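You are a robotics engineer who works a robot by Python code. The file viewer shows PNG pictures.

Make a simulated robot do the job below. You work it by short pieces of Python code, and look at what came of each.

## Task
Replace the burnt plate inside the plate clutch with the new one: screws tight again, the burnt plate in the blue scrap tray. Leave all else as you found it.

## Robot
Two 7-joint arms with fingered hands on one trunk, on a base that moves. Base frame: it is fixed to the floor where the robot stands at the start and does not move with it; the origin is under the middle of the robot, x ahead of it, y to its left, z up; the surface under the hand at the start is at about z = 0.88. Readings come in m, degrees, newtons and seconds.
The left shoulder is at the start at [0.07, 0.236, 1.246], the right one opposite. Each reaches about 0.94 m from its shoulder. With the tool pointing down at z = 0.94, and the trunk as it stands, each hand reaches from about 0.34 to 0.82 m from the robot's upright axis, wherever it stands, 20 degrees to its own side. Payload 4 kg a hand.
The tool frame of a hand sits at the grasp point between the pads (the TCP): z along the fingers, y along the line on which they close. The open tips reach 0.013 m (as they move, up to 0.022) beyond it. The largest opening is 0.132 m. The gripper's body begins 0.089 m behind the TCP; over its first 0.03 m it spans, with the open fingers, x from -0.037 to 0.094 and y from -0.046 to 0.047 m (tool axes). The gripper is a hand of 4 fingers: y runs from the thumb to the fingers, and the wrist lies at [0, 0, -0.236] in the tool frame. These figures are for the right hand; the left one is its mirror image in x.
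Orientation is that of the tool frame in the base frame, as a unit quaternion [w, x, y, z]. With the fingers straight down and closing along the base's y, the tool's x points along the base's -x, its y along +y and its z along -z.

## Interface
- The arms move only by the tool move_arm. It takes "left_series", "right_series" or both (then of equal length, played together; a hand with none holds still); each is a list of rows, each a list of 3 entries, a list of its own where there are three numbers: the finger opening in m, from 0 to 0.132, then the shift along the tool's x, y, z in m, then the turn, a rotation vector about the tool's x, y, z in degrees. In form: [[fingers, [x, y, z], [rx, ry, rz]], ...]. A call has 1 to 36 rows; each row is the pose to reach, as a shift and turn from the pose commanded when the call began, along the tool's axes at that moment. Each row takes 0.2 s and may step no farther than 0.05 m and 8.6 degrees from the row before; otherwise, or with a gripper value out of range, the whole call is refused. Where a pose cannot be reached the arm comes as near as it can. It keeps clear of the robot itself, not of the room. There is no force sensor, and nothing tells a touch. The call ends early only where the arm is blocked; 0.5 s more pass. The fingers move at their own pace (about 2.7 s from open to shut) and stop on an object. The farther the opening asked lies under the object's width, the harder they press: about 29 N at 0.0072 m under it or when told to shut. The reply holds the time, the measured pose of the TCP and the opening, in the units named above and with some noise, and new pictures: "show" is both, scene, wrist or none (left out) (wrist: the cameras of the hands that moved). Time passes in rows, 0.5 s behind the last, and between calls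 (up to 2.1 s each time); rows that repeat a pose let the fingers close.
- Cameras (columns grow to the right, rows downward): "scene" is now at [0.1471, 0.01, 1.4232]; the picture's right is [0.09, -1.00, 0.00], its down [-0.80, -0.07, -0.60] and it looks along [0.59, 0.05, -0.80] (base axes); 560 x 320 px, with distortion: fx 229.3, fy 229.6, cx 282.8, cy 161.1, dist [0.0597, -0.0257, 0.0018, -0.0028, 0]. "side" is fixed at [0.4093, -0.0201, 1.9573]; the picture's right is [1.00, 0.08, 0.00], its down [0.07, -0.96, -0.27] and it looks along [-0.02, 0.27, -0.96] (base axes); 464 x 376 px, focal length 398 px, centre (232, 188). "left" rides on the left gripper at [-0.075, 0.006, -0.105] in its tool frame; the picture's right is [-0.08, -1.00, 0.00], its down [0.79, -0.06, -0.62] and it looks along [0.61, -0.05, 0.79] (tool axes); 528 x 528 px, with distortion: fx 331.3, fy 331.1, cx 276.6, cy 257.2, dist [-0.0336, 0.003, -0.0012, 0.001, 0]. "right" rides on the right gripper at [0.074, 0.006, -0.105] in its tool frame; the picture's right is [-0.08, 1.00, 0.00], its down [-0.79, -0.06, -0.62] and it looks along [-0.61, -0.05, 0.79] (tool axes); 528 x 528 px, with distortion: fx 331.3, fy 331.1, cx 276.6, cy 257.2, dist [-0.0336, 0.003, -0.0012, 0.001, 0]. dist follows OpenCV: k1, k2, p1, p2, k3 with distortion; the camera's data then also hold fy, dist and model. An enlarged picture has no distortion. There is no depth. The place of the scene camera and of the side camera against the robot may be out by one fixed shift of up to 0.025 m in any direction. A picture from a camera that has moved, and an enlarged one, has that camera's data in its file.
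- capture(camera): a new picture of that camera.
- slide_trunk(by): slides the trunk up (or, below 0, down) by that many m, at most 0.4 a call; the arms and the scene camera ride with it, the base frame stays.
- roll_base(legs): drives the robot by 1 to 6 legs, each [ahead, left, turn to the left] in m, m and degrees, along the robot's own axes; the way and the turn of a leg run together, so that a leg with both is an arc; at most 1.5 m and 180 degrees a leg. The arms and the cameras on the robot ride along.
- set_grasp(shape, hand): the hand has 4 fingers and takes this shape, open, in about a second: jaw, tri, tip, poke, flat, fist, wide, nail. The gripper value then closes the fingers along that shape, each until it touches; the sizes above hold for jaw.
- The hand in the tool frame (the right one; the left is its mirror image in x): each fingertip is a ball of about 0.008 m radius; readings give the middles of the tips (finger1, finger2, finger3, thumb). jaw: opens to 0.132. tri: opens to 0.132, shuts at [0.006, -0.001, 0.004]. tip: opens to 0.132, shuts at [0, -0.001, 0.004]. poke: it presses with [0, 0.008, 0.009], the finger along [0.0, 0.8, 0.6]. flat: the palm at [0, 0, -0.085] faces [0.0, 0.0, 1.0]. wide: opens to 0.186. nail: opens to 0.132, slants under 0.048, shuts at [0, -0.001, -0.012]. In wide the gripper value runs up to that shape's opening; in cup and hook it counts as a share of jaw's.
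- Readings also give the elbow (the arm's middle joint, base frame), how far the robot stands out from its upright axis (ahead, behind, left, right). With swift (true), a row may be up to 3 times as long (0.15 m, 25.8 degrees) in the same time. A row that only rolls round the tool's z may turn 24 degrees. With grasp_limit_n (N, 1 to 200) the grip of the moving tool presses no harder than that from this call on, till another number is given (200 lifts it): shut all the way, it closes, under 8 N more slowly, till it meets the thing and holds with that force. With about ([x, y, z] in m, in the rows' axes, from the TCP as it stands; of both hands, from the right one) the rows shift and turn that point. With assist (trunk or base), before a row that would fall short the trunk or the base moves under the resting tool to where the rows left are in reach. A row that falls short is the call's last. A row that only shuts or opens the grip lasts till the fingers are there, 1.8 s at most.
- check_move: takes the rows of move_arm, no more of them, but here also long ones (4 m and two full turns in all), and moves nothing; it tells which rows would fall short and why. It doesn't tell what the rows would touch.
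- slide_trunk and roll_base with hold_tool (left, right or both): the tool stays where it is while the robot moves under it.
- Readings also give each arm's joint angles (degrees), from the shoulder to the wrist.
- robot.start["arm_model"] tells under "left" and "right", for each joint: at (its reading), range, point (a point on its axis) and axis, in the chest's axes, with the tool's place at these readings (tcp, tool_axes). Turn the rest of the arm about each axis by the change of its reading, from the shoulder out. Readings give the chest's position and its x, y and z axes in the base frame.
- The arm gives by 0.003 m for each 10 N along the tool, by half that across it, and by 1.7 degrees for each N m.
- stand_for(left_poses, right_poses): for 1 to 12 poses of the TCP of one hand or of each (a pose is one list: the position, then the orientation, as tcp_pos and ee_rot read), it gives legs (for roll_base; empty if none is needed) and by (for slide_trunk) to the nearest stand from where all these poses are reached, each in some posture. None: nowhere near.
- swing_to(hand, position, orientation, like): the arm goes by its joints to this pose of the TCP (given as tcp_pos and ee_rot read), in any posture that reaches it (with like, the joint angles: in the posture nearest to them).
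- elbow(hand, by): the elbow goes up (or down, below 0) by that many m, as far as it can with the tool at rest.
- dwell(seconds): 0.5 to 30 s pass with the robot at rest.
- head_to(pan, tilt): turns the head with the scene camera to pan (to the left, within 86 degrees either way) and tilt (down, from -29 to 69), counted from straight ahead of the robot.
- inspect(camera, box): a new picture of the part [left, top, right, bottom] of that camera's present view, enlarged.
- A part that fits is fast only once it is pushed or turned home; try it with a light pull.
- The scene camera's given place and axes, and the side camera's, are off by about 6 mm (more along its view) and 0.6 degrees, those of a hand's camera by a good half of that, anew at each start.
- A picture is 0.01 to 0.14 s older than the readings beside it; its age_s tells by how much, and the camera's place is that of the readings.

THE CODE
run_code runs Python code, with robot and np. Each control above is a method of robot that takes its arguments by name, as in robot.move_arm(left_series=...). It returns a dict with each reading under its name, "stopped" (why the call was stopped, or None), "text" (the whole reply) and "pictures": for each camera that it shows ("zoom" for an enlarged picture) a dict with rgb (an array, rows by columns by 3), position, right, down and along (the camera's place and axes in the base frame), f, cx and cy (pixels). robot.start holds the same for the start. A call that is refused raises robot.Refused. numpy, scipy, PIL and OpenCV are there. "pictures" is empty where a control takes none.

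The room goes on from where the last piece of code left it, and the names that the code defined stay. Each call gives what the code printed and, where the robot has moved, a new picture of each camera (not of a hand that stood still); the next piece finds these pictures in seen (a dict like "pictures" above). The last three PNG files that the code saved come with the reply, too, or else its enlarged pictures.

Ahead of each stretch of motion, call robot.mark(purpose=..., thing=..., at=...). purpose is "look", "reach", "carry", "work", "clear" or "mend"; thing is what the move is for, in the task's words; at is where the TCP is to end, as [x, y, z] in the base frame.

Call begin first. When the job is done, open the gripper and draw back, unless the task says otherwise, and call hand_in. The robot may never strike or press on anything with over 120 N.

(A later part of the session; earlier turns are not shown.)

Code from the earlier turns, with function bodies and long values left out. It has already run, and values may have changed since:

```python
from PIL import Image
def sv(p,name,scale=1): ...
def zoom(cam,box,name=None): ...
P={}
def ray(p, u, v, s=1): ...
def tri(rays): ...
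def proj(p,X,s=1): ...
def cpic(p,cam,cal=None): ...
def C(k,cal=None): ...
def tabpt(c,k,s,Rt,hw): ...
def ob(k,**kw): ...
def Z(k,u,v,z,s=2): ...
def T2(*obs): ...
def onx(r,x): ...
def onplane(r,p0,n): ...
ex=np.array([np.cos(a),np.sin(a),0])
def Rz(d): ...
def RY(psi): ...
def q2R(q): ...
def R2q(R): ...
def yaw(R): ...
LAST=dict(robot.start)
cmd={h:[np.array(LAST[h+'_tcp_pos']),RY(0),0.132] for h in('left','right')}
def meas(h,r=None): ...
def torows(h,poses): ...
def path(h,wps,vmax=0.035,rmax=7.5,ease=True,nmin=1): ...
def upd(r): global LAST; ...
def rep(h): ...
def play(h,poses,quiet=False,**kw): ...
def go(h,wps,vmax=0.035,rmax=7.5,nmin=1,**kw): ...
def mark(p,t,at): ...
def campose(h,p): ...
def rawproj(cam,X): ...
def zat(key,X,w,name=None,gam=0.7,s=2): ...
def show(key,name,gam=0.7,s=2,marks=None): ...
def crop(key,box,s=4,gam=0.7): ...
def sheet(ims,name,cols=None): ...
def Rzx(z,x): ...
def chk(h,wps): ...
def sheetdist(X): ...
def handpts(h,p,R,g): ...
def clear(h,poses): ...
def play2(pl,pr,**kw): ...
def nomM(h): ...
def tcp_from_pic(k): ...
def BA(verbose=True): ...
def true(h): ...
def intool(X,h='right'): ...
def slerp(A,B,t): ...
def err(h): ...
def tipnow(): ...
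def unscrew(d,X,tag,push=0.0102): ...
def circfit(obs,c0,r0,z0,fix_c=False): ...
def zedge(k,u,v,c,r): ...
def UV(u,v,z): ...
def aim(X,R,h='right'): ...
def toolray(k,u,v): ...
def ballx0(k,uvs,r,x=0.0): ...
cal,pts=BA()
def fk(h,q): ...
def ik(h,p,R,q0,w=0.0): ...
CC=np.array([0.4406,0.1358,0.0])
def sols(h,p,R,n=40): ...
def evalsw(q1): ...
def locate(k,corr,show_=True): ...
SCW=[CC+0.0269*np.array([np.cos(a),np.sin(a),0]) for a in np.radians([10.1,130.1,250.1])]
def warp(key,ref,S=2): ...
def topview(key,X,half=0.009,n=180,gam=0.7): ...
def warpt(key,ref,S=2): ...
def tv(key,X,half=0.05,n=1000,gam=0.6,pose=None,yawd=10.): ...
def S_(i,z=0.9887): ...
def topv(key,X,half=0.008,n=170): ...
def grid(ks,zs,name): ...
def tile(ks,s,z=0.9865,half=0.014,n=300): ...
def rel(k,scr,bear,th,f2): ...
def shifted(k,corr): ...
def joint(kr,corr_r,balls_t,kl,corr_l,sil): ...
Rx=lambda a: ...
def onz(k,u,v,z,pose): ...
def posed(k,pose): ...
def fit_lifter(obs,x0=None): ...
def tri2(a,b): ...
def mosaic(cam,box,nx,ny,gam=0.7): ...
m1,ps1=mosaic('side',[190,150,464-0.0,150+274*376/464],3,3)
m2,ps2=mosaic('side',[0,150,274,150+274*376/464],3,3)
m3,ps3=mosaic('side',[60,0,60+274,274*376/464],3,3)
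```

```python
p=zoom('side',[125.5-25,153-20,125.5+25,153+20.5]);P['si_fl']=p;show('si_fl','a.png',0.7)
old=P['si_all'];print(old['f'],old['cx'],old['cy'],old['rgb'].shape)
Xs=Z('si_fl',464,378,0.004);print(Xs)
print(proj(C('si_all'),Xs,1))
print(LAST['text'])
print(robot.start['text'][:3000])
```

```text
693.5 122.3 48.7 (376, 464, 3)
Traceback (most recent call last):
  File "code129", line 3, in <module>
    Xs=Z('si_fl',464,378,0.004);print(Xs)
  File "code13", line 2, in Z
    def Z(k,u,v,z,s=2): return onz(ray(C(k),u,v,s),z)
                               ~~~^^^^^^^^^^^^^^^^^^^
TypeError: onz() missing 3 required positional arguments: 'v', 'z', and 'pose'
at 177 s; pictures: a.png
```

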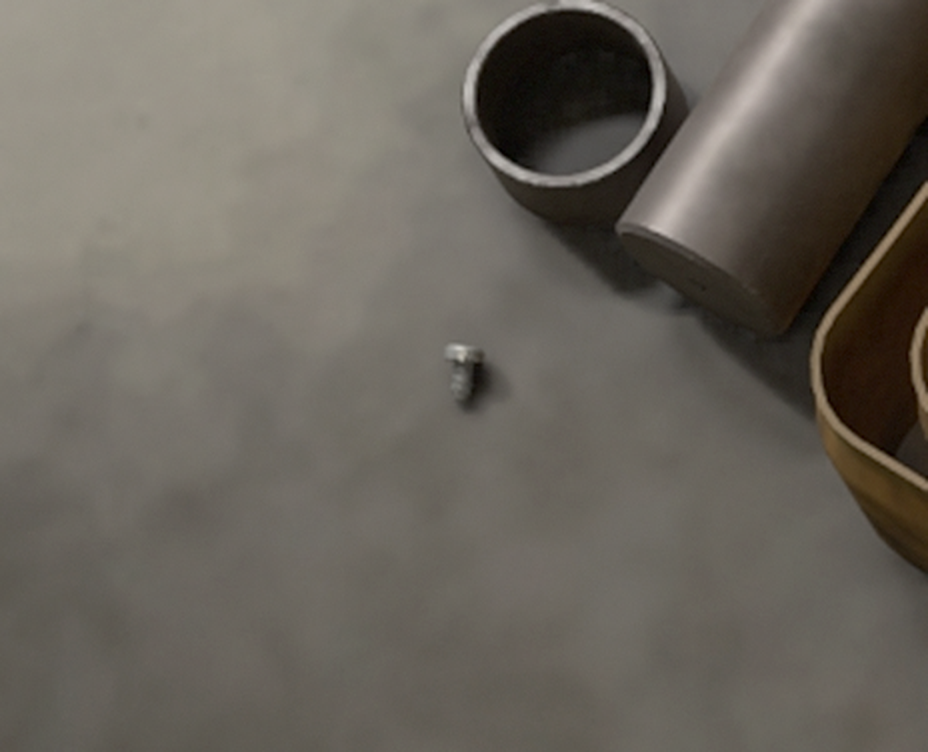

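```python
def onzp(k,u,v,z,pose):
    o,d=toolray(k,u,v);o=pose[0]+pose[1]@o;d=pose[1]@d;return o+d*(z-o[2])/d[2]
def onz(r,z):
    o,d=r;return o+d*(z-o[2])/d[2]
for n,uv,z in(('head',(464,353),0.005),('tip',(462,402),0.002),('cup',(566,130),0.0),('tube end',(700,290),0.02),('box',(815,370),0.08)):
    print(n,Z('si_fl',*uv,z))
print(LAST['text'])
print(robot.start['text'][:3000])
print(robot.start['arm_model'])
```

```text
head [-0.219   0.6848  0.005 ]
tip [-0.2183  0.6712  0.002 ]
cup [-0.2018  0.756   0.    ]
tube end [-0.1509  0.7032  0.02  ]
box [-0.0991  0.6605  0.08  ]
time_s: 174.0
left_tcp_pos: [0.3586, 0.3843, 1.2269]
left_ee_rot: [0.002, 0.755, -0.656, 0.0]
left_finger_gap: 0.1094
left_shape: jaw
left_fingertips: [[-0.0233, 0.0626, 0.0057], [0.0001, 0.063, 0.0048], [0.023, 0.062, 0.0059], [-0.0002, -0.0649, 0.0034]]
left_joint angles: [-21.5, 146.1, 46.0, 105.9, -81.1, 50.8, -46.2]
left_elbow: [0.0632, 0.4527, 1.5187]
right_tcp_pos: [0.4461, 0.1318, 1.0158]
right_ee_rot: [0.0, -0.342, 0.94, 0.001]
right_finger_gap: 0.0222
right_shape: jaw
right_fingertips: [[0.0231, 0.0065, 0.0042], [-0.0008, 0.0402, 0.0048], [-0.0226, 0.0065, 0.0038], [0.0001, -0.0144, 0.0012]]
right_joint angles: [120.4, 12.0, -111.7, 107.1, -66.9, 23.9, 72.4]
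right_elbow: [0.4419, -0.1508, 1.4111]
right joints allow a turn about the tool's z of: [100.0, -260.0]
trunk travel left (down, up): [-0.726, 0.214]
robot x, y, heading: [-0.0006, 0.0045, 17.9]
stands out: [0.54, 0.288, 0.494, 0.346]
chest position: [0.0049, 0.0023, 1.245]
chest axes: [[0.9507, 0.3101, -0.0032], [-0.3101, 0.9507, -0.0006], [0.0028, 0.0016, 1.0]]
head pan, tilt: [5.3, 53.1]
time_s: 0.0
left_tcp_pos: [0.4997, 0.4049, 1.2068]
left_ee_rot: [0.0, 0.0, 1.0, -0.001]
left_finger_gap: 0.1319
left_shape: jaw
left_fingertips: [[-0.0235, 0.0739, 0.0054], [0.0007, 0.0745, 0.0056], [0.0224, 0.0742, 0.005], [0.0004, -0.0765, 0.0035]]
left_joint angles: [-18.4, 146.4, 19.5, 93.0, -74.6, 51.4, -149.7]
left_elbow: [0.1921, 0.4196, 1.5165]
right_tcp_pos: [0.5533, -0.0834, 1.1321]
right_ee_rot: [0.0, 0.0, 1.0, 0.001]
right_finger_gap: 0.1318
right_shape: jaw
right_fingertips: [[0.0226, 0.0737, 0.0052], [-0.0001, 0.074, 0.0046], [-0.0227, 0.074, 0.0054], [0.0002, -0.0756, 0.0034]]
right_joint angles: [126.5, 15.7, -110.6, 85.6, -83.7, 35.4, 65.5]
right_elbow: [0.3526, -0.3005, 1.4397]
trunk travel left (down, up): [-0.725, 0.215]
robot x, y, heading: [0.0016, -0.0006, 0.1]
stands out: [0.606, 0.288, 0.5, 0.377]
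chest position: [0.0045, 0.0019, 1.2456]
chest axes: [[1.0, 0.0, -0.0035], [0.0, 1.0, -0.001], [0.0035, 0.001, 1.0]]
head pan, tilt: [5.3, 53.1]
{'left': {'at': [-18.39, 146.37, 19.48, 93.0, -74.6, 51.44, -149.75], 'range': [[-66.0, 170.0], [-23.0, 147.0], [-147.0, 147.0], [2.0, 144.0], [-84.0, 84.0], [-115.0, 115.0], [-172.0, 172.0]], 'point': [[0.0656, 0.161, 0.0007], [0.0656, 0.2343, 0.0007], [0.0927, 0.2919, 0.0832], [0.1858, 0.4176, 0.272], [0.4585, 0.3488, 0.2516], [0.4897, 0.4018, 0.203], [0.49, 0.4019, 0.148]], 'axis': [[0.0, -1.0, -0.001], [0.95, 0.0003, -0.3122], [-0.2599, -0.553, -0.7916], [0.1538, 0.7856, -0.5993], [-0.3094, -0.5377, -0.7843], [-0.8639, 0.5037, -0.0045], [-0.0058, -0.001, 1.0]], 'slides': [False, False, False, False, False, False, False], 'tcp': [0.4911, 0.4021, -0.0334], 'tool_axes': [[-1.0, -0.0001, -0.0058], [-0.0001, 1.0, 0.001], [0.0058, 0.001, -1.0]]}, 'right': {'at': [126.48, 15.69, -110.6, 85.59, -83.7, 35.37, 65.49], 'range': [[-66.0, 170.0], [-23.0, 147.0], [-147.0, 147.0], [2.0, 144.0], [-84.0, 84.0], [-115.0, 115.0], [-172.0, 172.0]], 'point': [[0.0656, -0.1635, 0.0003], [0.0656, -0.2368, 0.0003], [0.1461, -0.265, 0.0602], [0.3468, -0.3026, 0.1959], [0.502, -0.0673, 0.1902], [0.5437, -0.0861, 0.1264], [0.5441, -0.086, 0.0714]], 'axis': [[0.0, -1.0, -0.001], [0.5973, 0.0008, -0.802], [0.7721, -0.271, 0.5748], [-0.4828, 0.3379, 0.8079], [0.7381, -0.3394, 0.5831], [0.4154, 0.9096, 0.0037], [0.0064, 0.0012, -1.0]], 'slides': [False, False, False, False, False, False, False], 'tcp': [0.5452, -0.0858, -0.1099], 'tool_axes': [[-1.0, 0.0005, -0.0064], [0.0005, 1.0, 0.0012], [0.0064, 0.0012, -1.0]]}}
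at 177 s; pictures: none, as the robot has not moved
```

```python
FLOOR_SCREW=np.array([-0.219,0.678,0.0])
R10=RY(10);RQ=R10@Rx(-2)
ERRn=np.array([-0.0018,-0.0012,0.0002])
k='ri_z2';pz=tcp_from_pic(k);
g5=np.array([*CC[:2],0.9815])+0.0005*ex+0.0132*ex+R10@np.array([0,0.0005,0])-ERRn
print(g5);print(chk('right',[(g5+[0,0,0.03],RQ,0.1),(g5,RQ,0.04)]))
mark('mend','lifter plate: pinch it at the two notches beside its far arm',g5)
r=robot.set_grasp(shape='tip',hand='right');cmd['right'][2]=0.132;upd(r)
h=g5+[0,0,0.016]
ps=path('right',[(g5+[0,0,0.03],RQ,0.075),(h,RQ,0.042)],vmax=0.006,rmax=5)
play('right',ps+[(h,RQ,0.042)]*2,grasp_limit_n=200)
zat('ri_a1',np.array([0.4406,0.1358,0.97]),340,'a.png',gam=0.55)
zat('le_a1',np.array([0.4406,0.1358,0.985]),110,'b.png',gam=0.55)
zat('sc_a1',np.array([0.4406,0.1358,0.985]),70,'c.png',gam=0.55)
```

```text
[0.4558 0.1399 0.9813]
every row is in reach
right fingertips at the last pose, as now bent (base frame): [[0.43, 0.148, 0.977], [0.452, 0.152, 0.977], [0.475, 0.156, 0.977], [0.457, 0.126, 0.978]]
None
right t 180.3 pos [0.4543 0.1417 0.9983] yaw 10.0 err mm [-1.505   1.8286  1.    ] rot err [ 0.08 -0.05 -0.02] gap 0.0423 stopped None
   tips [[0.0238, 0.1017, -0.0118], [0.0, 0.0281, 0.0046], [-0.0235, 0.1002, -0.0097], [-0.0005, -0.0327, 0.0044]] j [115.7, 13.0, -109.6, 104.9, -68.4, 20.3, 100.0] chest [0.0042, 0.0016, 1.2457]
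at 180 s; pictures: scene, right, side, a.png, b.png, c.png
```

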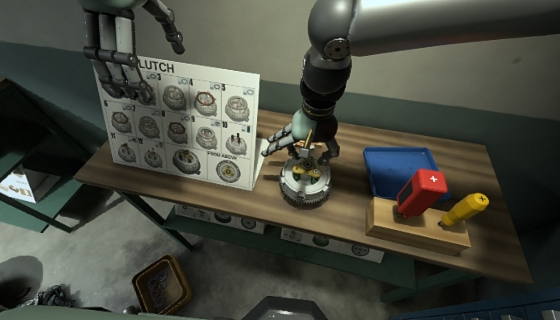

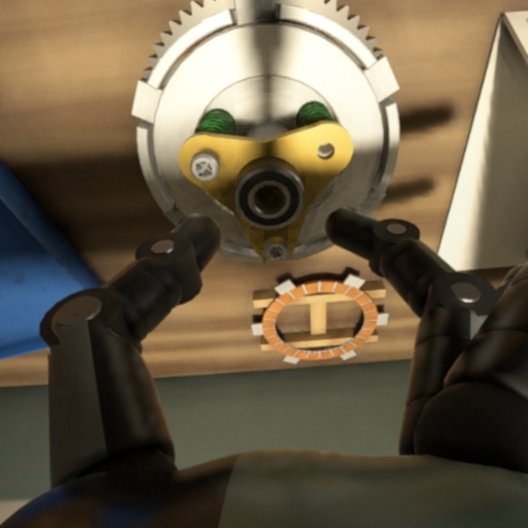

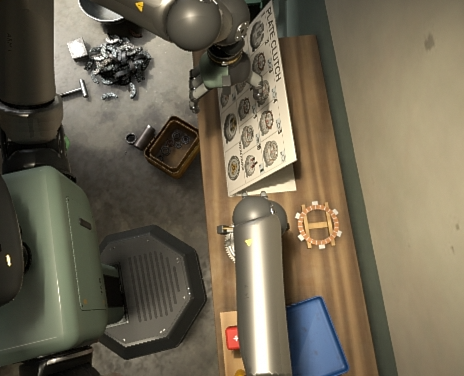

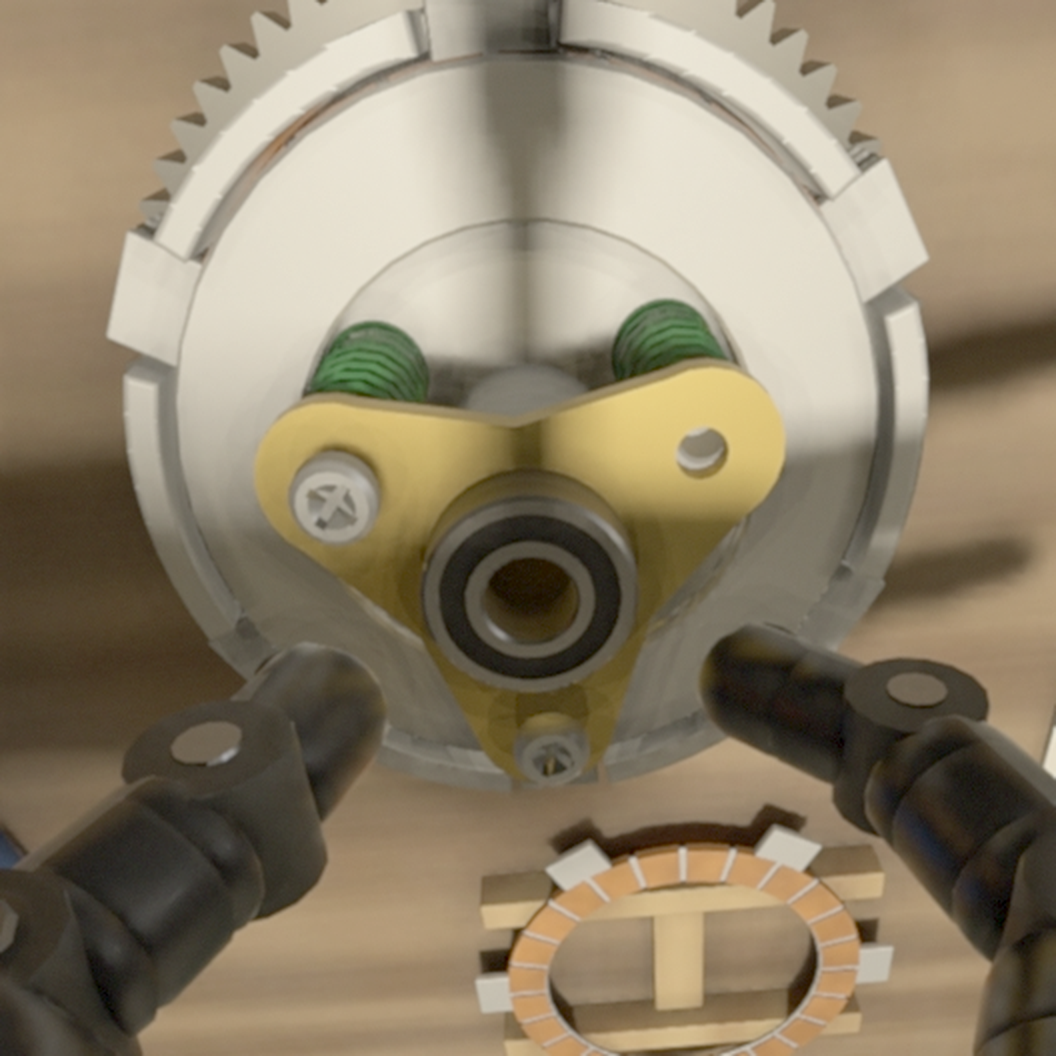

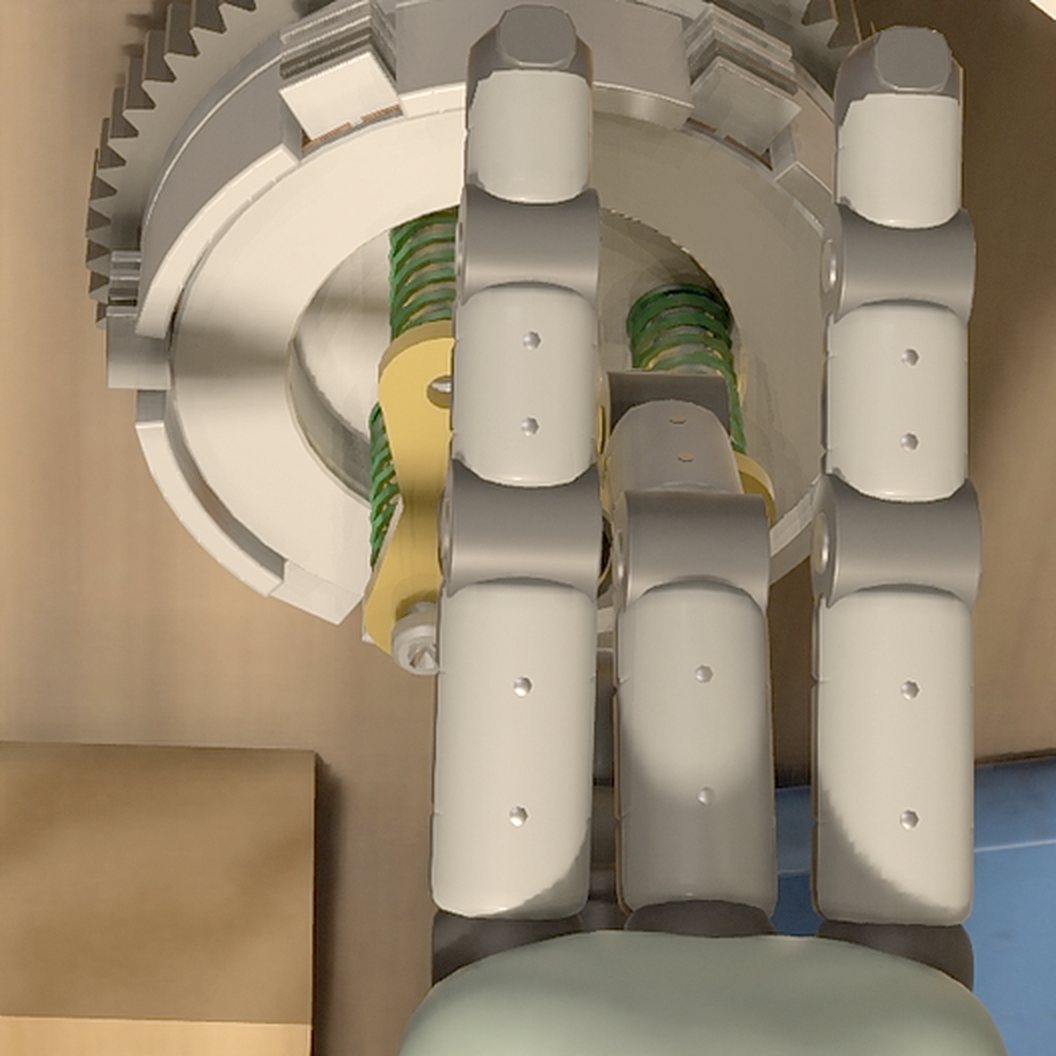

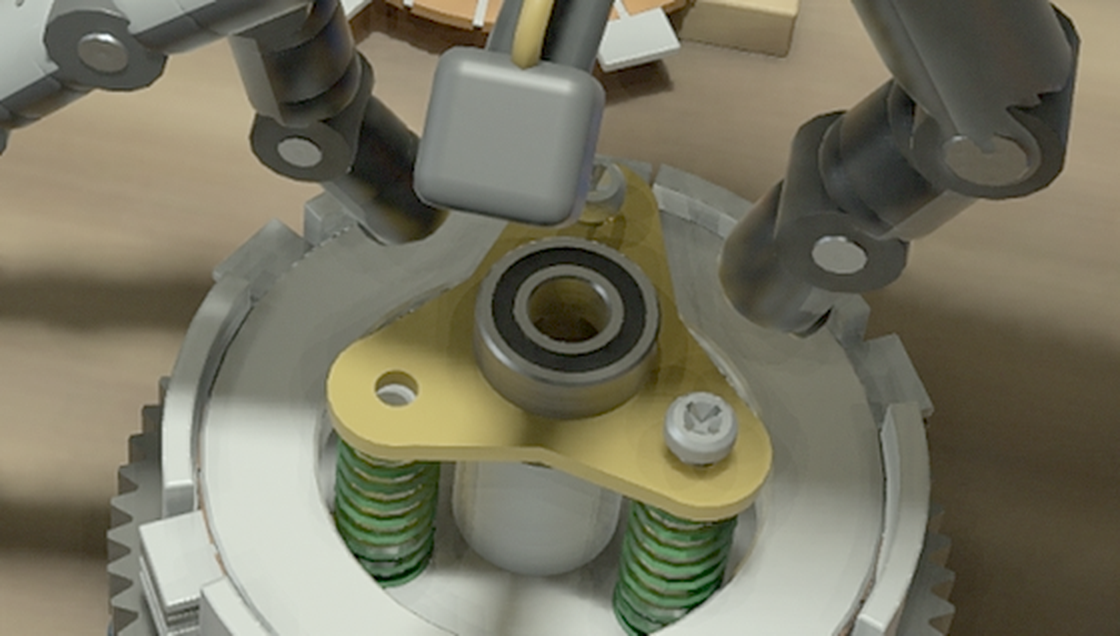

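```python
k='ri_a1'
cr=[(S_(2),333,507),(S_(0),551,762),(pts['T2m'],928,258),(pts['T2p'],887,158),(pts['T4m'],127,233),(pts['T4p'],107,335),(pts['T5m'],207,636),(pts['T1p'],885,584)]
p,R=locate(k,cr);print(p,cmd['right'][0])
Lc=onzp(k,531,598,0.9893,(p,R));print('bearing',Lc,(Lc-CC)[:2]*1000, R10.T@(Lc-p))
H1=onzp(k,701,451,0.9793,(p,R));print('hole',H1,(H1-SCW[1])[:2]*1000,'yaw',np.degrees(np.arctan2(*(H1-Lc)[1::-1])))
print(R10.T@(onzp(k,515,428,0.9793,(p,R))-p))
```

```text
locate: shift mm [ 0.6691 -0.1889  0.4403] yaw 0.08 res [-0.9 -0.2 -0.2 -3.   0.6  1.6 -0.1 -0.2  0.6 -3.1 -0.3  0.7  1.3  5.7 -0.8 -0.2]
[0.4533 0.1402 0.9977] [0.4558 0.1399 0.9973]
bearing [0.4413 0.1354 0.9893] [ 0.6673 -0.4332] [ 0.0127 -0.0027  0.0084]
hole [0.424  0.1557 0.9793] [ 0.6991 -0.6993] yaw 130.41587756109018
[ 0.0311 -0.003   0.0184]
at 180 s; pictures: none, as the robot has not moved
```

```python
c=cmd['right'][0].copy()
g5=c+R10@np.array([-0.0003,-0.0020,0]);g5[2]=0.9811
play('right',[(g5+[0,0,z],RQ,0.042) for z in(0.010,0.004,0.001,0,0)]+[(g5,RQ,0.016)]*3,grasp_limit_n=6)
zat('ri_a2',np.array([0.4406,0.1358,0.97]),340,'a.png',gam=0.55)
zat('sc_a2',np.array([0.4466,0.1358,0.98]),55,'c.png',gam=0.5)
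```

```text
right t 183.7 pos [0.454  0.1386 0.9825] yaw 10.0 err mm [-2.4478  0.6461  1.4   ] rot err [-0.16  0.04 -0.01] gap 0.0263 stopped None
   tips [[0.0231, 0.0826, 0.0013], [-0.0004, 0.0209, 0.0051], [-0.0228, 0.0878, -0.0012], [-0.0002, -0.0227, 0.0038]] j [114.9, 12.9, -111.4, 105.6, -66.6, 18.8, 100.4] chest [0.0036, 0.003, 1.2448]
at 184 s; pictures: scene, right, side, a.png, c.png
```

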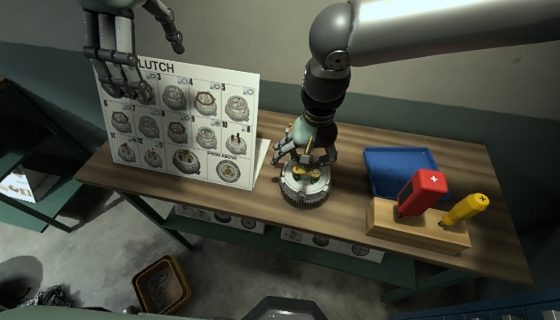

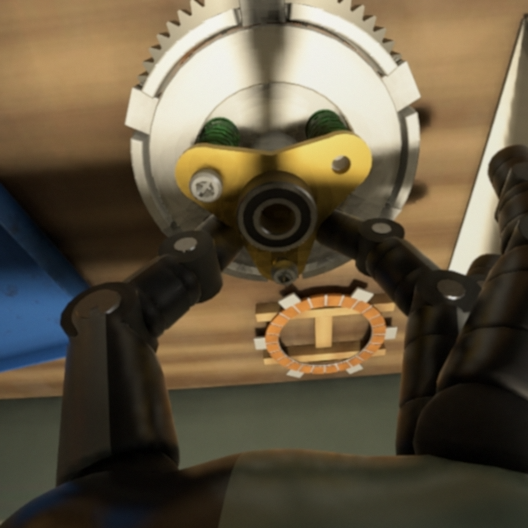

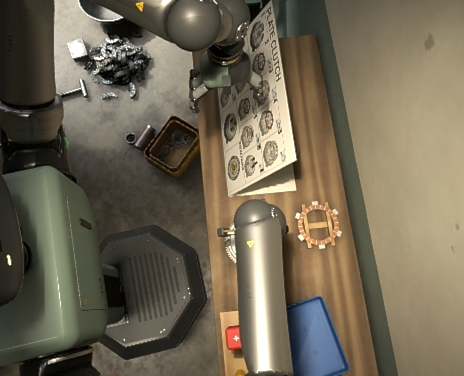

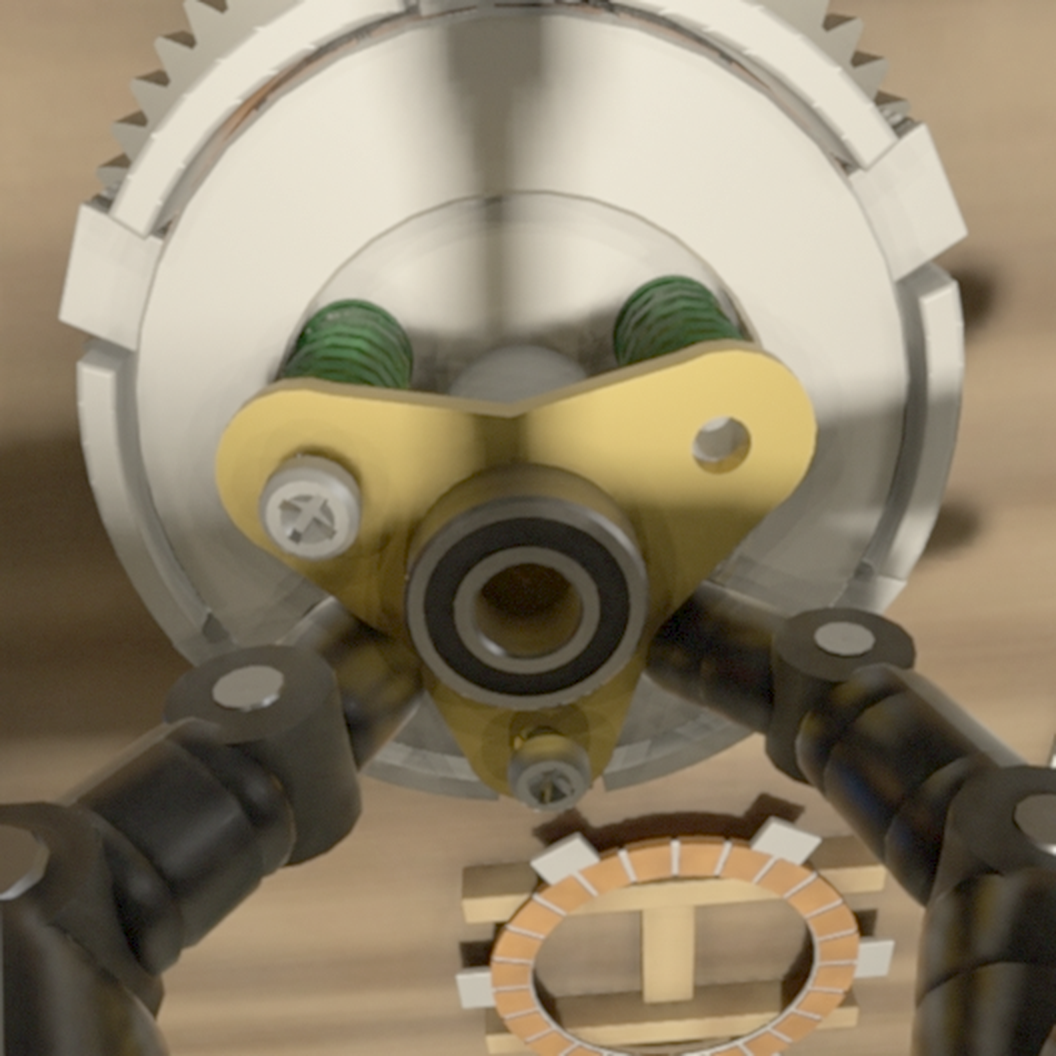

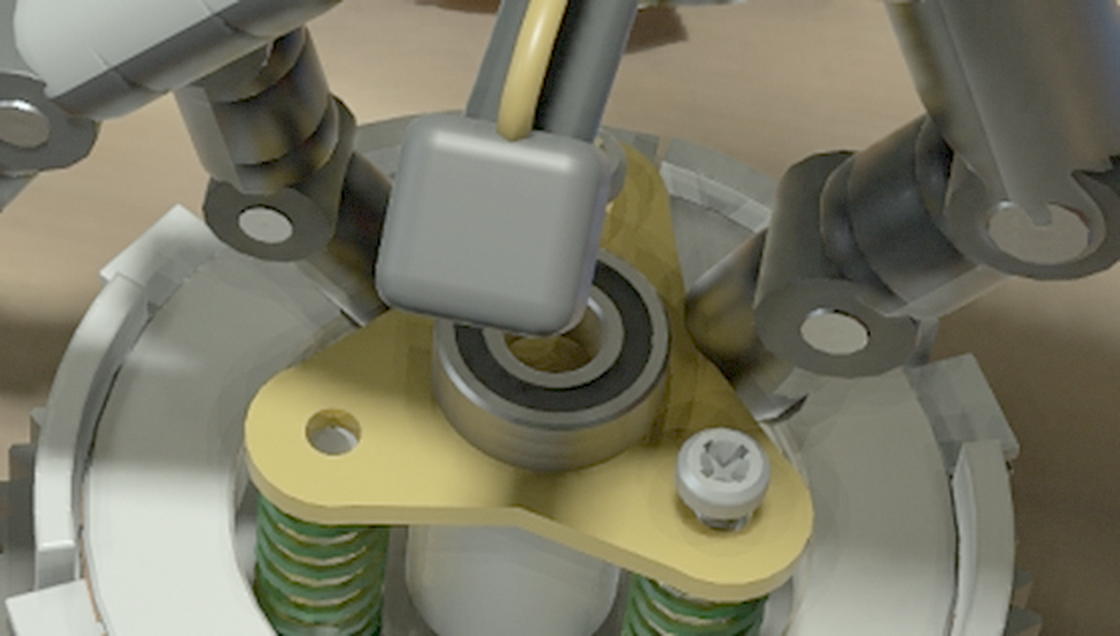

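```python
k='ri_a2'
cr=[(S_(2),308,517),(S_(0),549,786),(pts['T2m'],968,234),(pts['T2p'],925,124),(pts['T4m'],81,206),(pts['T4p'],59,318),(pts['T1p'],907,582)]
p,R=locate(k,cr);print(p,cmd['right'][0])
Lc=onzp(k,527,607,0.9893,(p,R));print('bearing',Lc,(Lc-CC)[:2]*1000, R10.T@(Lc-p))
for b in (LAST['right_fingertips'][1],LAST['right_fingertips'][3]): print((p+R@np.array(b))[2]-0.9793)
c=cmd['right'][0].copy()
LIFT_PICK=[c.copy(),RQ.copy()];LIFT_TRUE=(p,R,Lc)
if abs(p[2]-0.982)<0.0013:
    mark('carry','lifter plate with two screws',[0.622,0.0,0.908])
    play('right',[(c+[0,0,z],RQ,0.016) for z in (0.0015,0.003,0.0045)])
    zat('ri_a3',np.array([0.4406,0.1358,0.974]),340,'a.png',gam=0.55)
    zat('sc_a3',np.array([0.4466,0.1358,0.98]),55,'c.png',gam=0.5)
```

```text
locate: shift mm [ 0.4083  0.1096 -0.9647] yaw -0.09 res [ 0.2  2.3  0.3  0.3 -0.9  0.5 -0.2 -1.   0.3 -2.5  0.6  0.6 -0.4 -0.5]
[0.4537 0.1375 0.9808] [0.4564 0.138  0.9811]
bearing [0.44   0.1348 0.9893] [-0.6377 -0.9746] [ 0.014  -0.0002 -0.0085]
-0.0028849272745725685
-0.0030470659207230133
right t 184.8 pos [0.4551 0.1387 0.9858] yaw 10.0 err mm [-1.3478  0.7461  0.2   ] rot err [ 0.07  0.06 -0.01] gap 0.0259 stopped None
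   tips [[0.0236, 0.0796, 0.0021], [-0.0004, 0.0209, 0.0051], [-0.0228, 0.0867, 0.0], [-0.0002, -0.0227, 0.0038]] j [115.2, 13.1, -111.1, 105.6, -66.8, 19.1, 100.3] chest [0.0037, 0.0029, 1.2448]
at 185 s; pictures: scene, right, side, a.png, c.png
```

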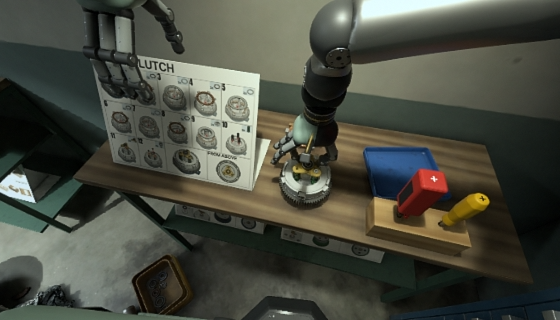

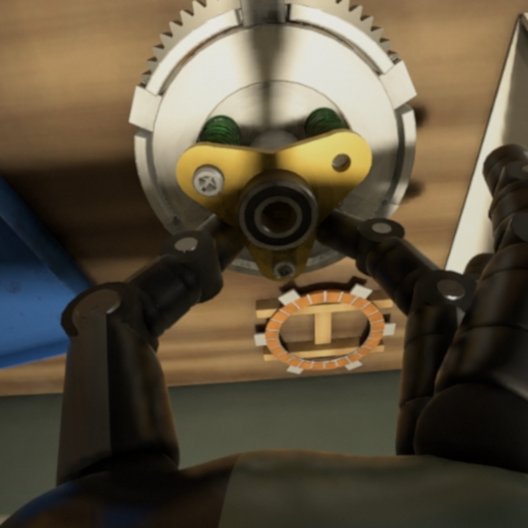

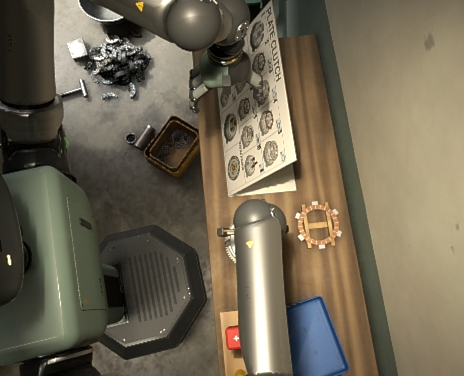

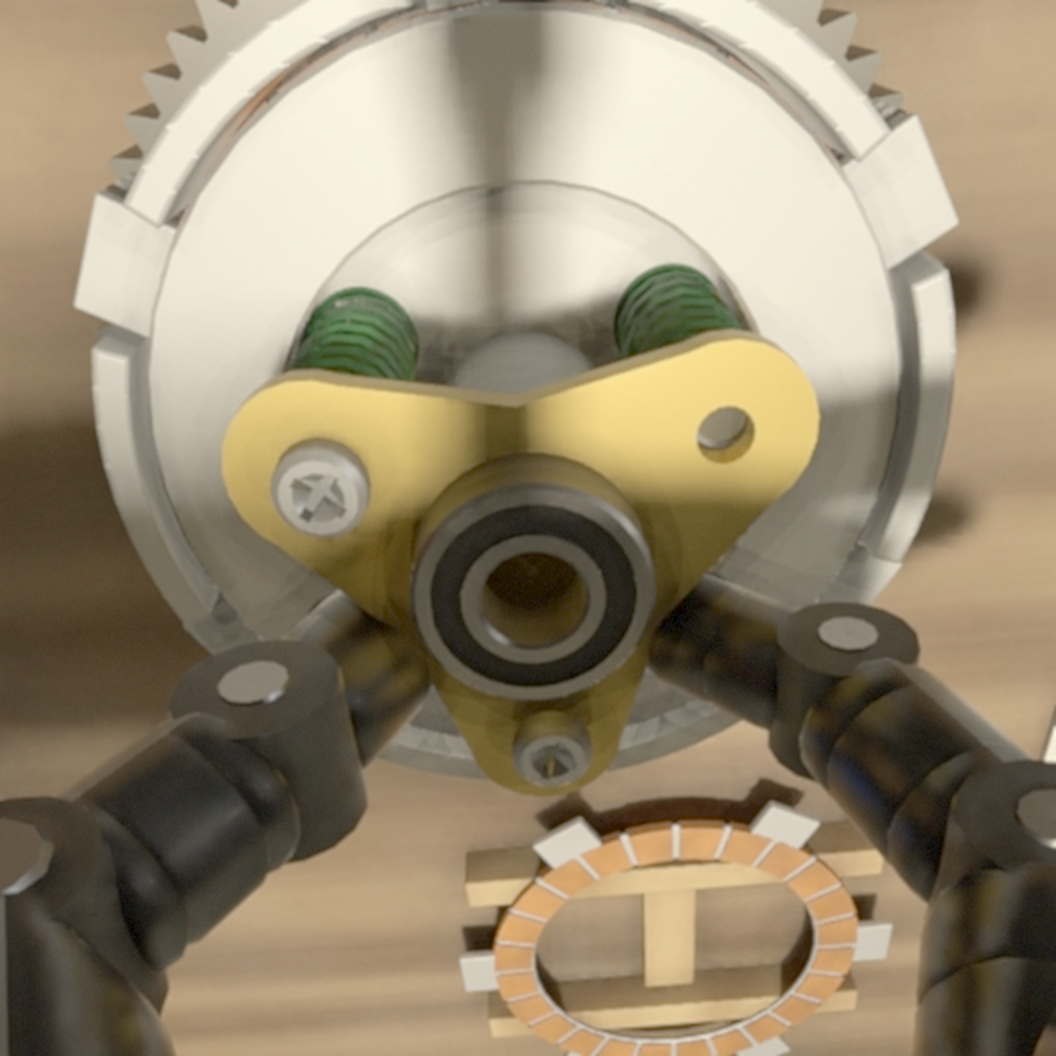

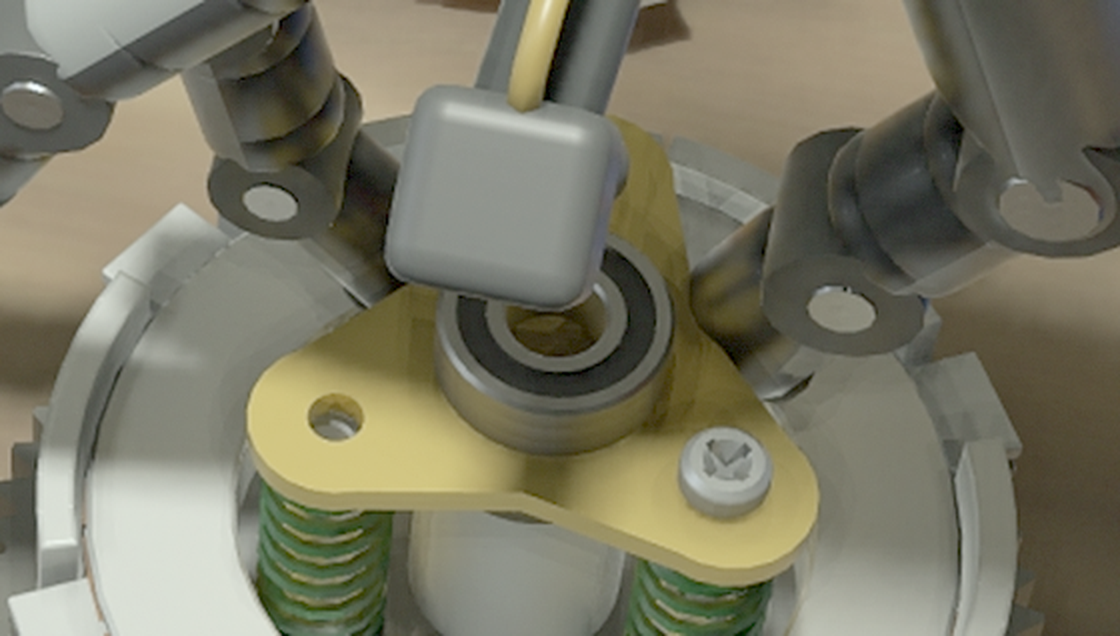

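```python
c=LIFT_PICK[0]
play('right',[(c+[0,0,z],RQ,0.016) for z in (0.0065,0.0085,0.011,0.0135,0.016)])
zat('ri_a4',np.array([0.4406,0.1358,0.986]),340,'a.png',gam=0.55)
zat('sc_a4',np.array([0.4466,0.1358,0.985]),55,'c.png',gam=0.5)
im=(255*(warpt('ri_a2','ri_a4')/255.)**0.55).astype(np.uint8);Image.fromarray(im).save('b.png')
```

```text
right t 186.3 pos [0.4548 0.1384 0.9997] yaw 10.1 err mm [-1.6478  0.4461  2.6   ] rot err [0.07 0.06 0.1 ] gap 0.0185 stopped None
   tips [[0.0234, 0.0769, 0.0031], [0.0002, 0.0107, 0.0035], [-0.0233, 0.0886, -0.0009], [0.0009, -0.0157, 0.0022]] j [116.3, 13.4, -110.2, 105.6, -67.6, 20.4, 100.2] chest [0.0035, 0.0027, 1.2449]
at 186 s; pictures: scene, right, side, a.png, c.png, b.png
```

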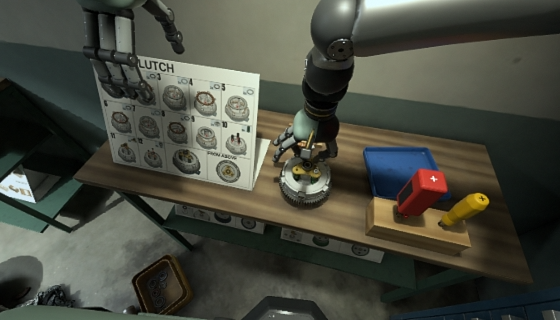

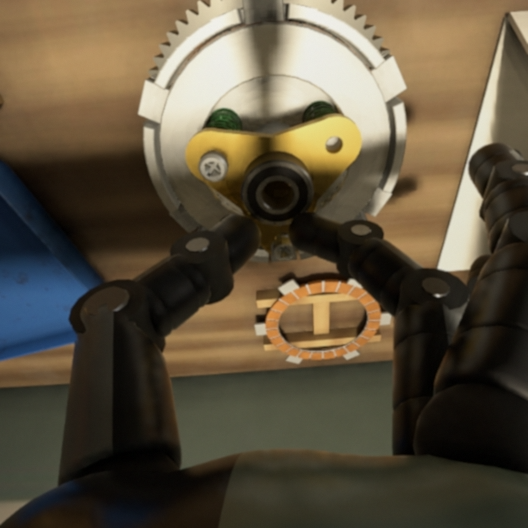

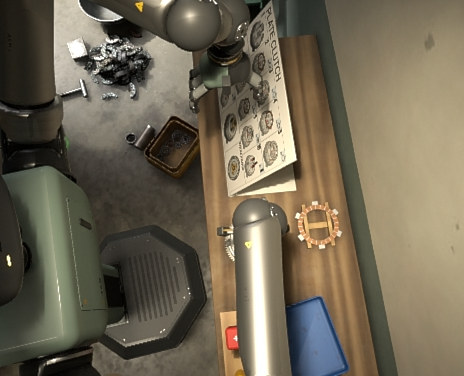

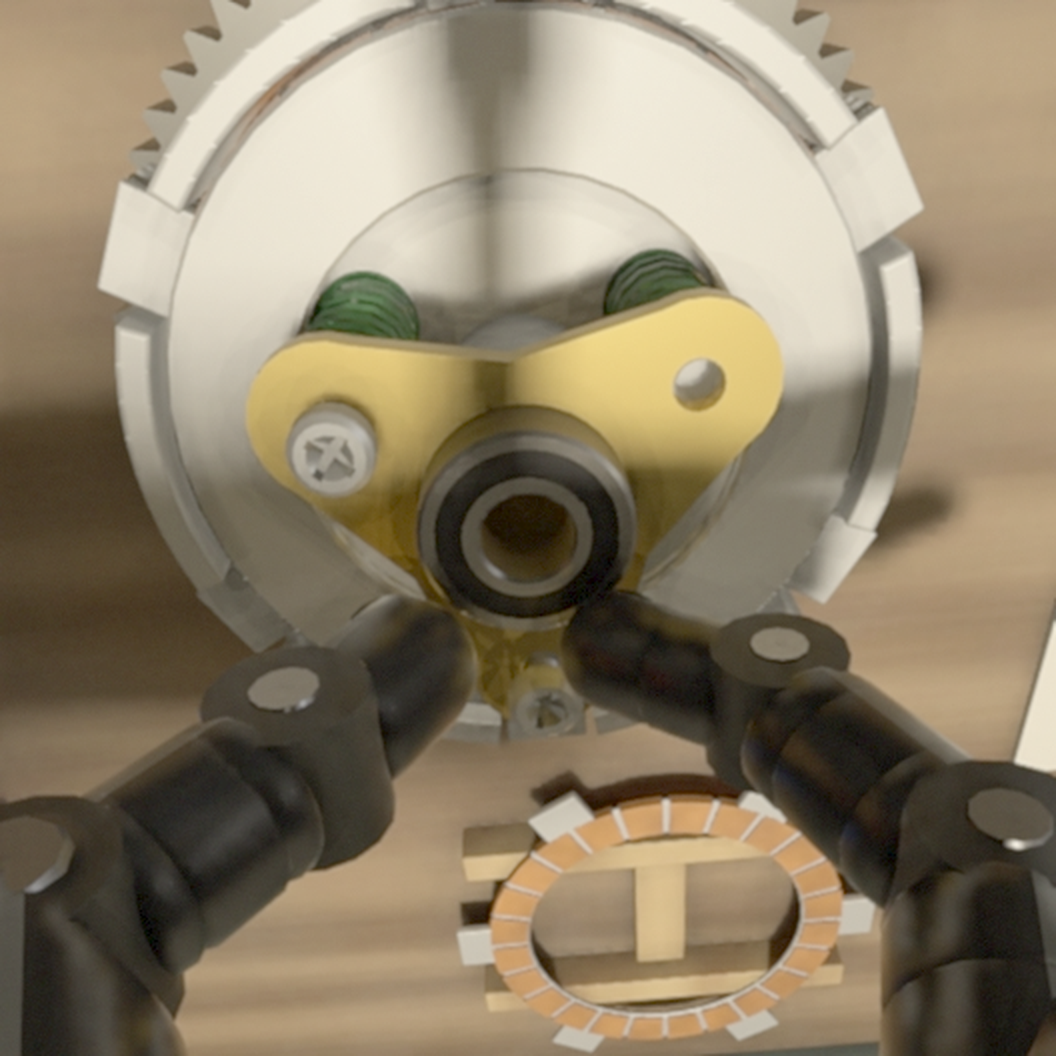

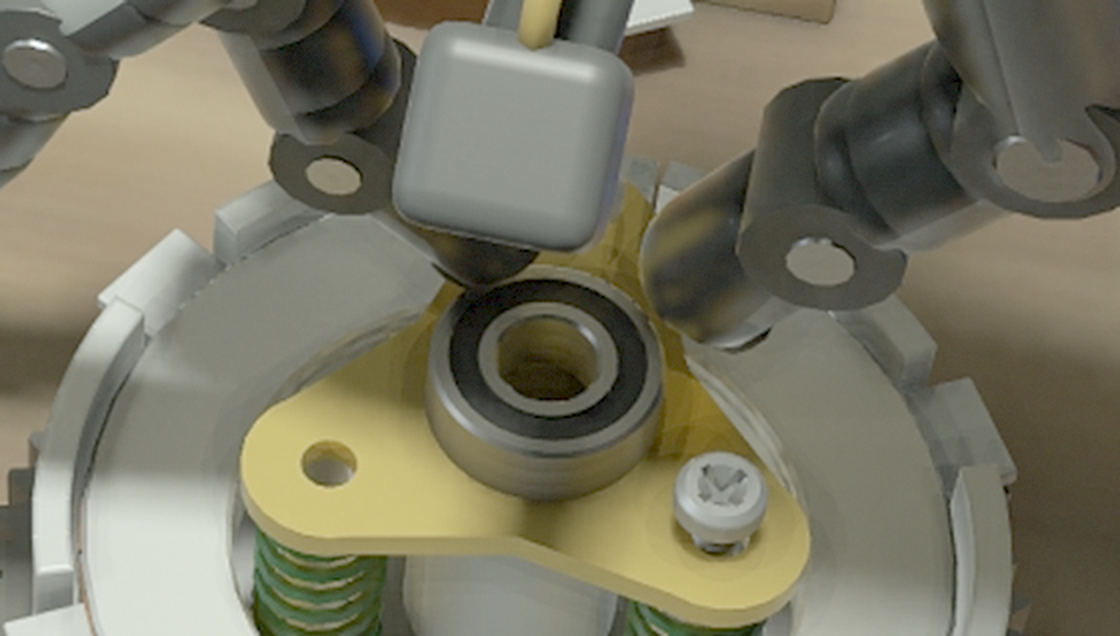

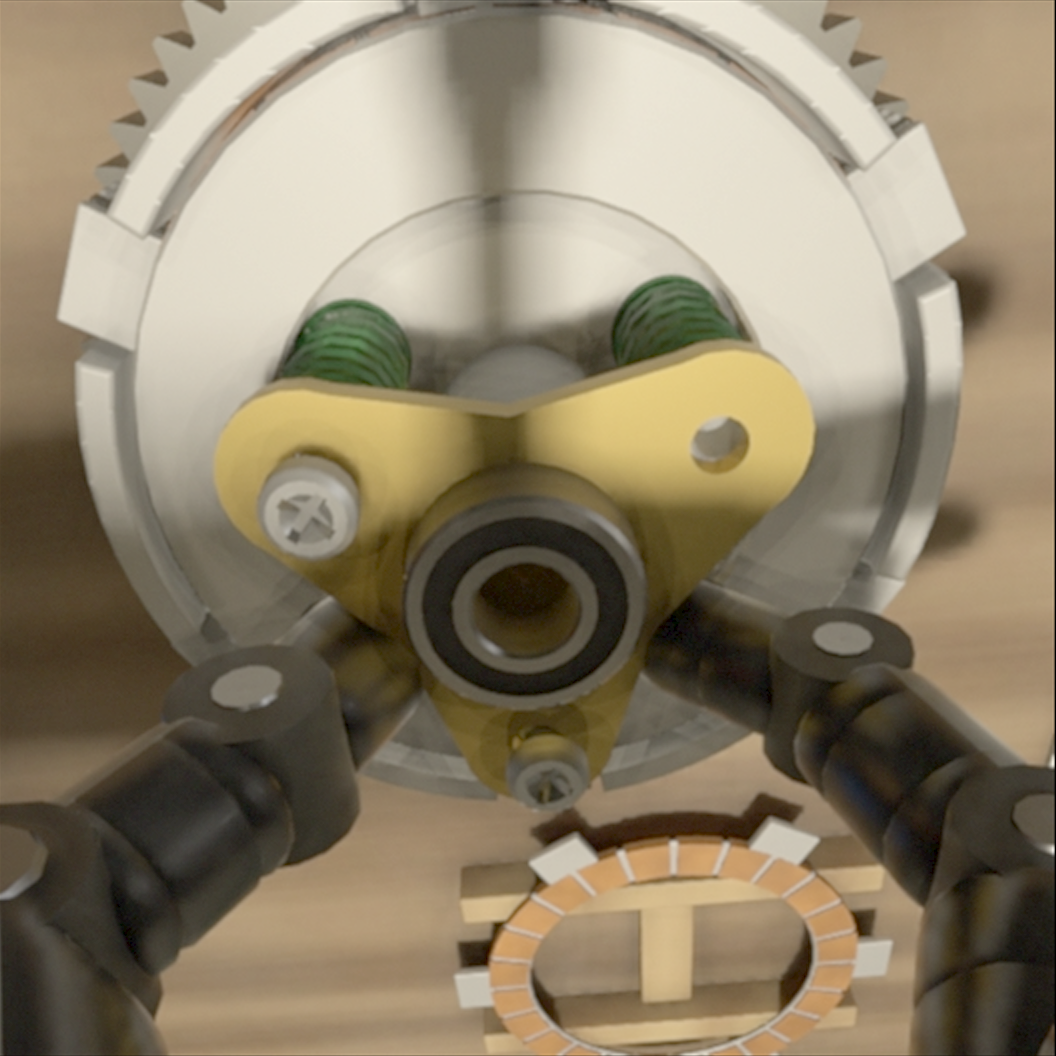

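```python
RQ=R10@Rx(-3)
c=cmd['right'][0].copy()
g6=LIFT_PICK[0]+R10@np.array([-0.0008,0,-0.0012])
mark('mend','lifter plate: pinch it again, more firmly',g6)
play('right',[(c,cmd['right'][1],0.040)]+[(g6+[0,0,z],RQ,0.040) for z in(0.009,0.004,0.001,0,0)],grasp_limit_n=200)
zat('ri_a5',np.array([0.4406,0.1358,0.97]),340,'a.png',gam=0.55)
```

```text
right t 188.4 pos [0.4554 0.1383 0.9826] yaw 10.0 err mm [-1.8356  0.2072  0.3   ] rot err [-0.01 -0.03 -0.02] gap 0.0419 stopped None
   tips [[0.0233, 0.103, -0.0123], [0.001, 0.0282, 0.005], [-0.0233, 0.1028, -0.0123], [-0.0003, -0.0298, 0.0032]] j [114.6, 14.0, -110.8, 106.1, -66.3, 18.1, 100.1] chest [0.0035, 0.0026, 1.2448]
at 188 s; pictures: scene, right, side, a.png
```

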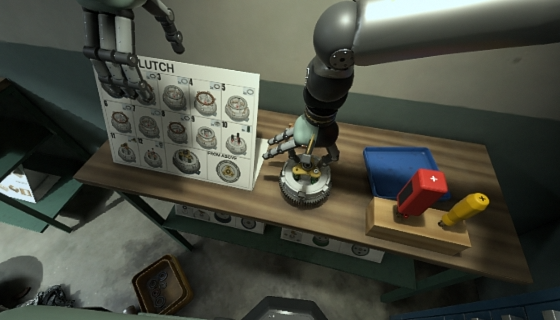

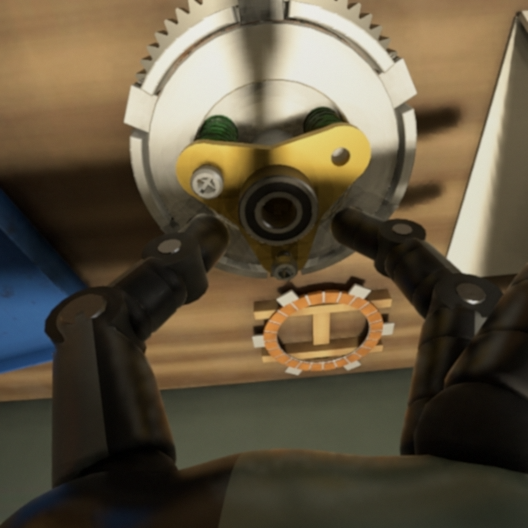

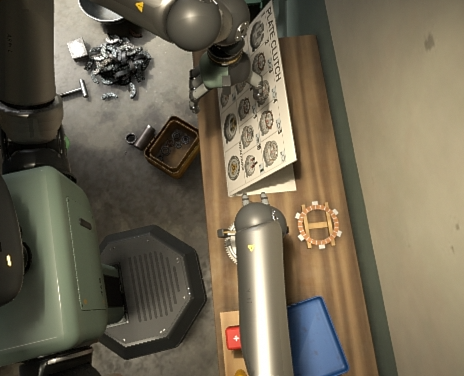

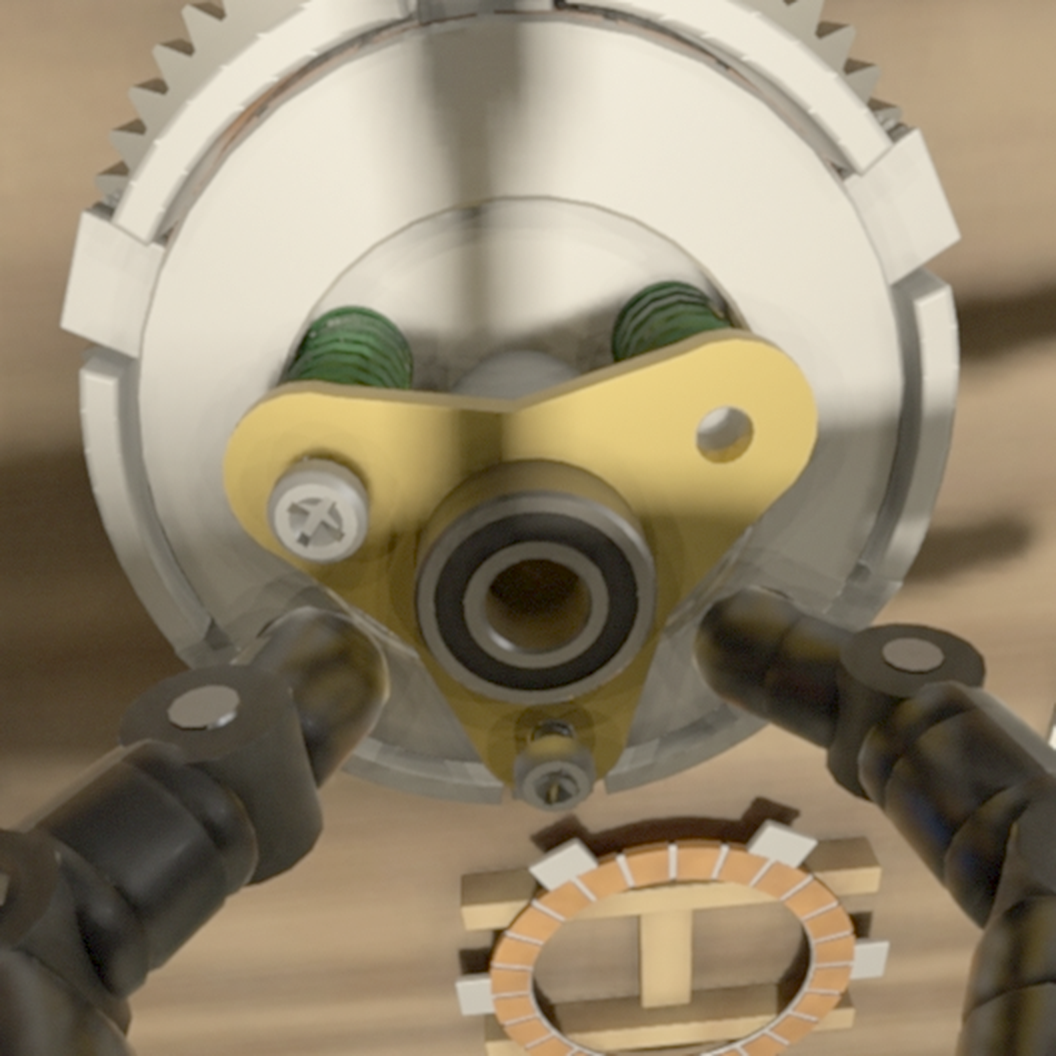

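```python
k='ri_a5'
cr=[(S_(2),317,520),(S_(0),557,787),(pts['T2m'],961,237),(pts['T2p'],919,129),(pts['T4m'],83,213),(pts['T4p'],61,326),(pts['T1p'],903,583)]
p,R=locate(k,cr);print(p,cmd['right'][0])
Lc=onzp(k,536,601,0.9893,(p,R));print('bearing',Lc,(Lc-CC)[:2]*1000, R10.T@(Lc-p))
H1=onzp(k,725,434,0.9793,(p,R));print('hole',(H1-SCW[1])[:2]*1000,'yaw',np.degrees(np.arctan2(*(H1-Lc)[1::-1])))
for b in ([0,0.021,0.005],[0,-0.0227,0.0037]): print((p+R@np.array(b))[2]-0.9793)
```

```text
locate: shift mm [ 0.0952 -0.3853 -0.957 ] yaw 0.06 res [-0.2  2.2 -1.3 -0.4 -0.1  0.8 -0.2 -1.4  0.6 -1.8  0.9  0.6  0.3 -0.5]
[0.4544 0.1373 0.9828] [0.4572 0.1381 0.9823]
bearing [0.4391 0.135  0.9893] [-1.5336 -0.8009] [ 0.0155  0.0004 -0.0065]
hole [-1.6059 -1.0329] yaw 130.53809129018993
-0.0004670423603402307
-0.0013918319090915343
at 188 s; pictures: none, as the robot has not moved
```

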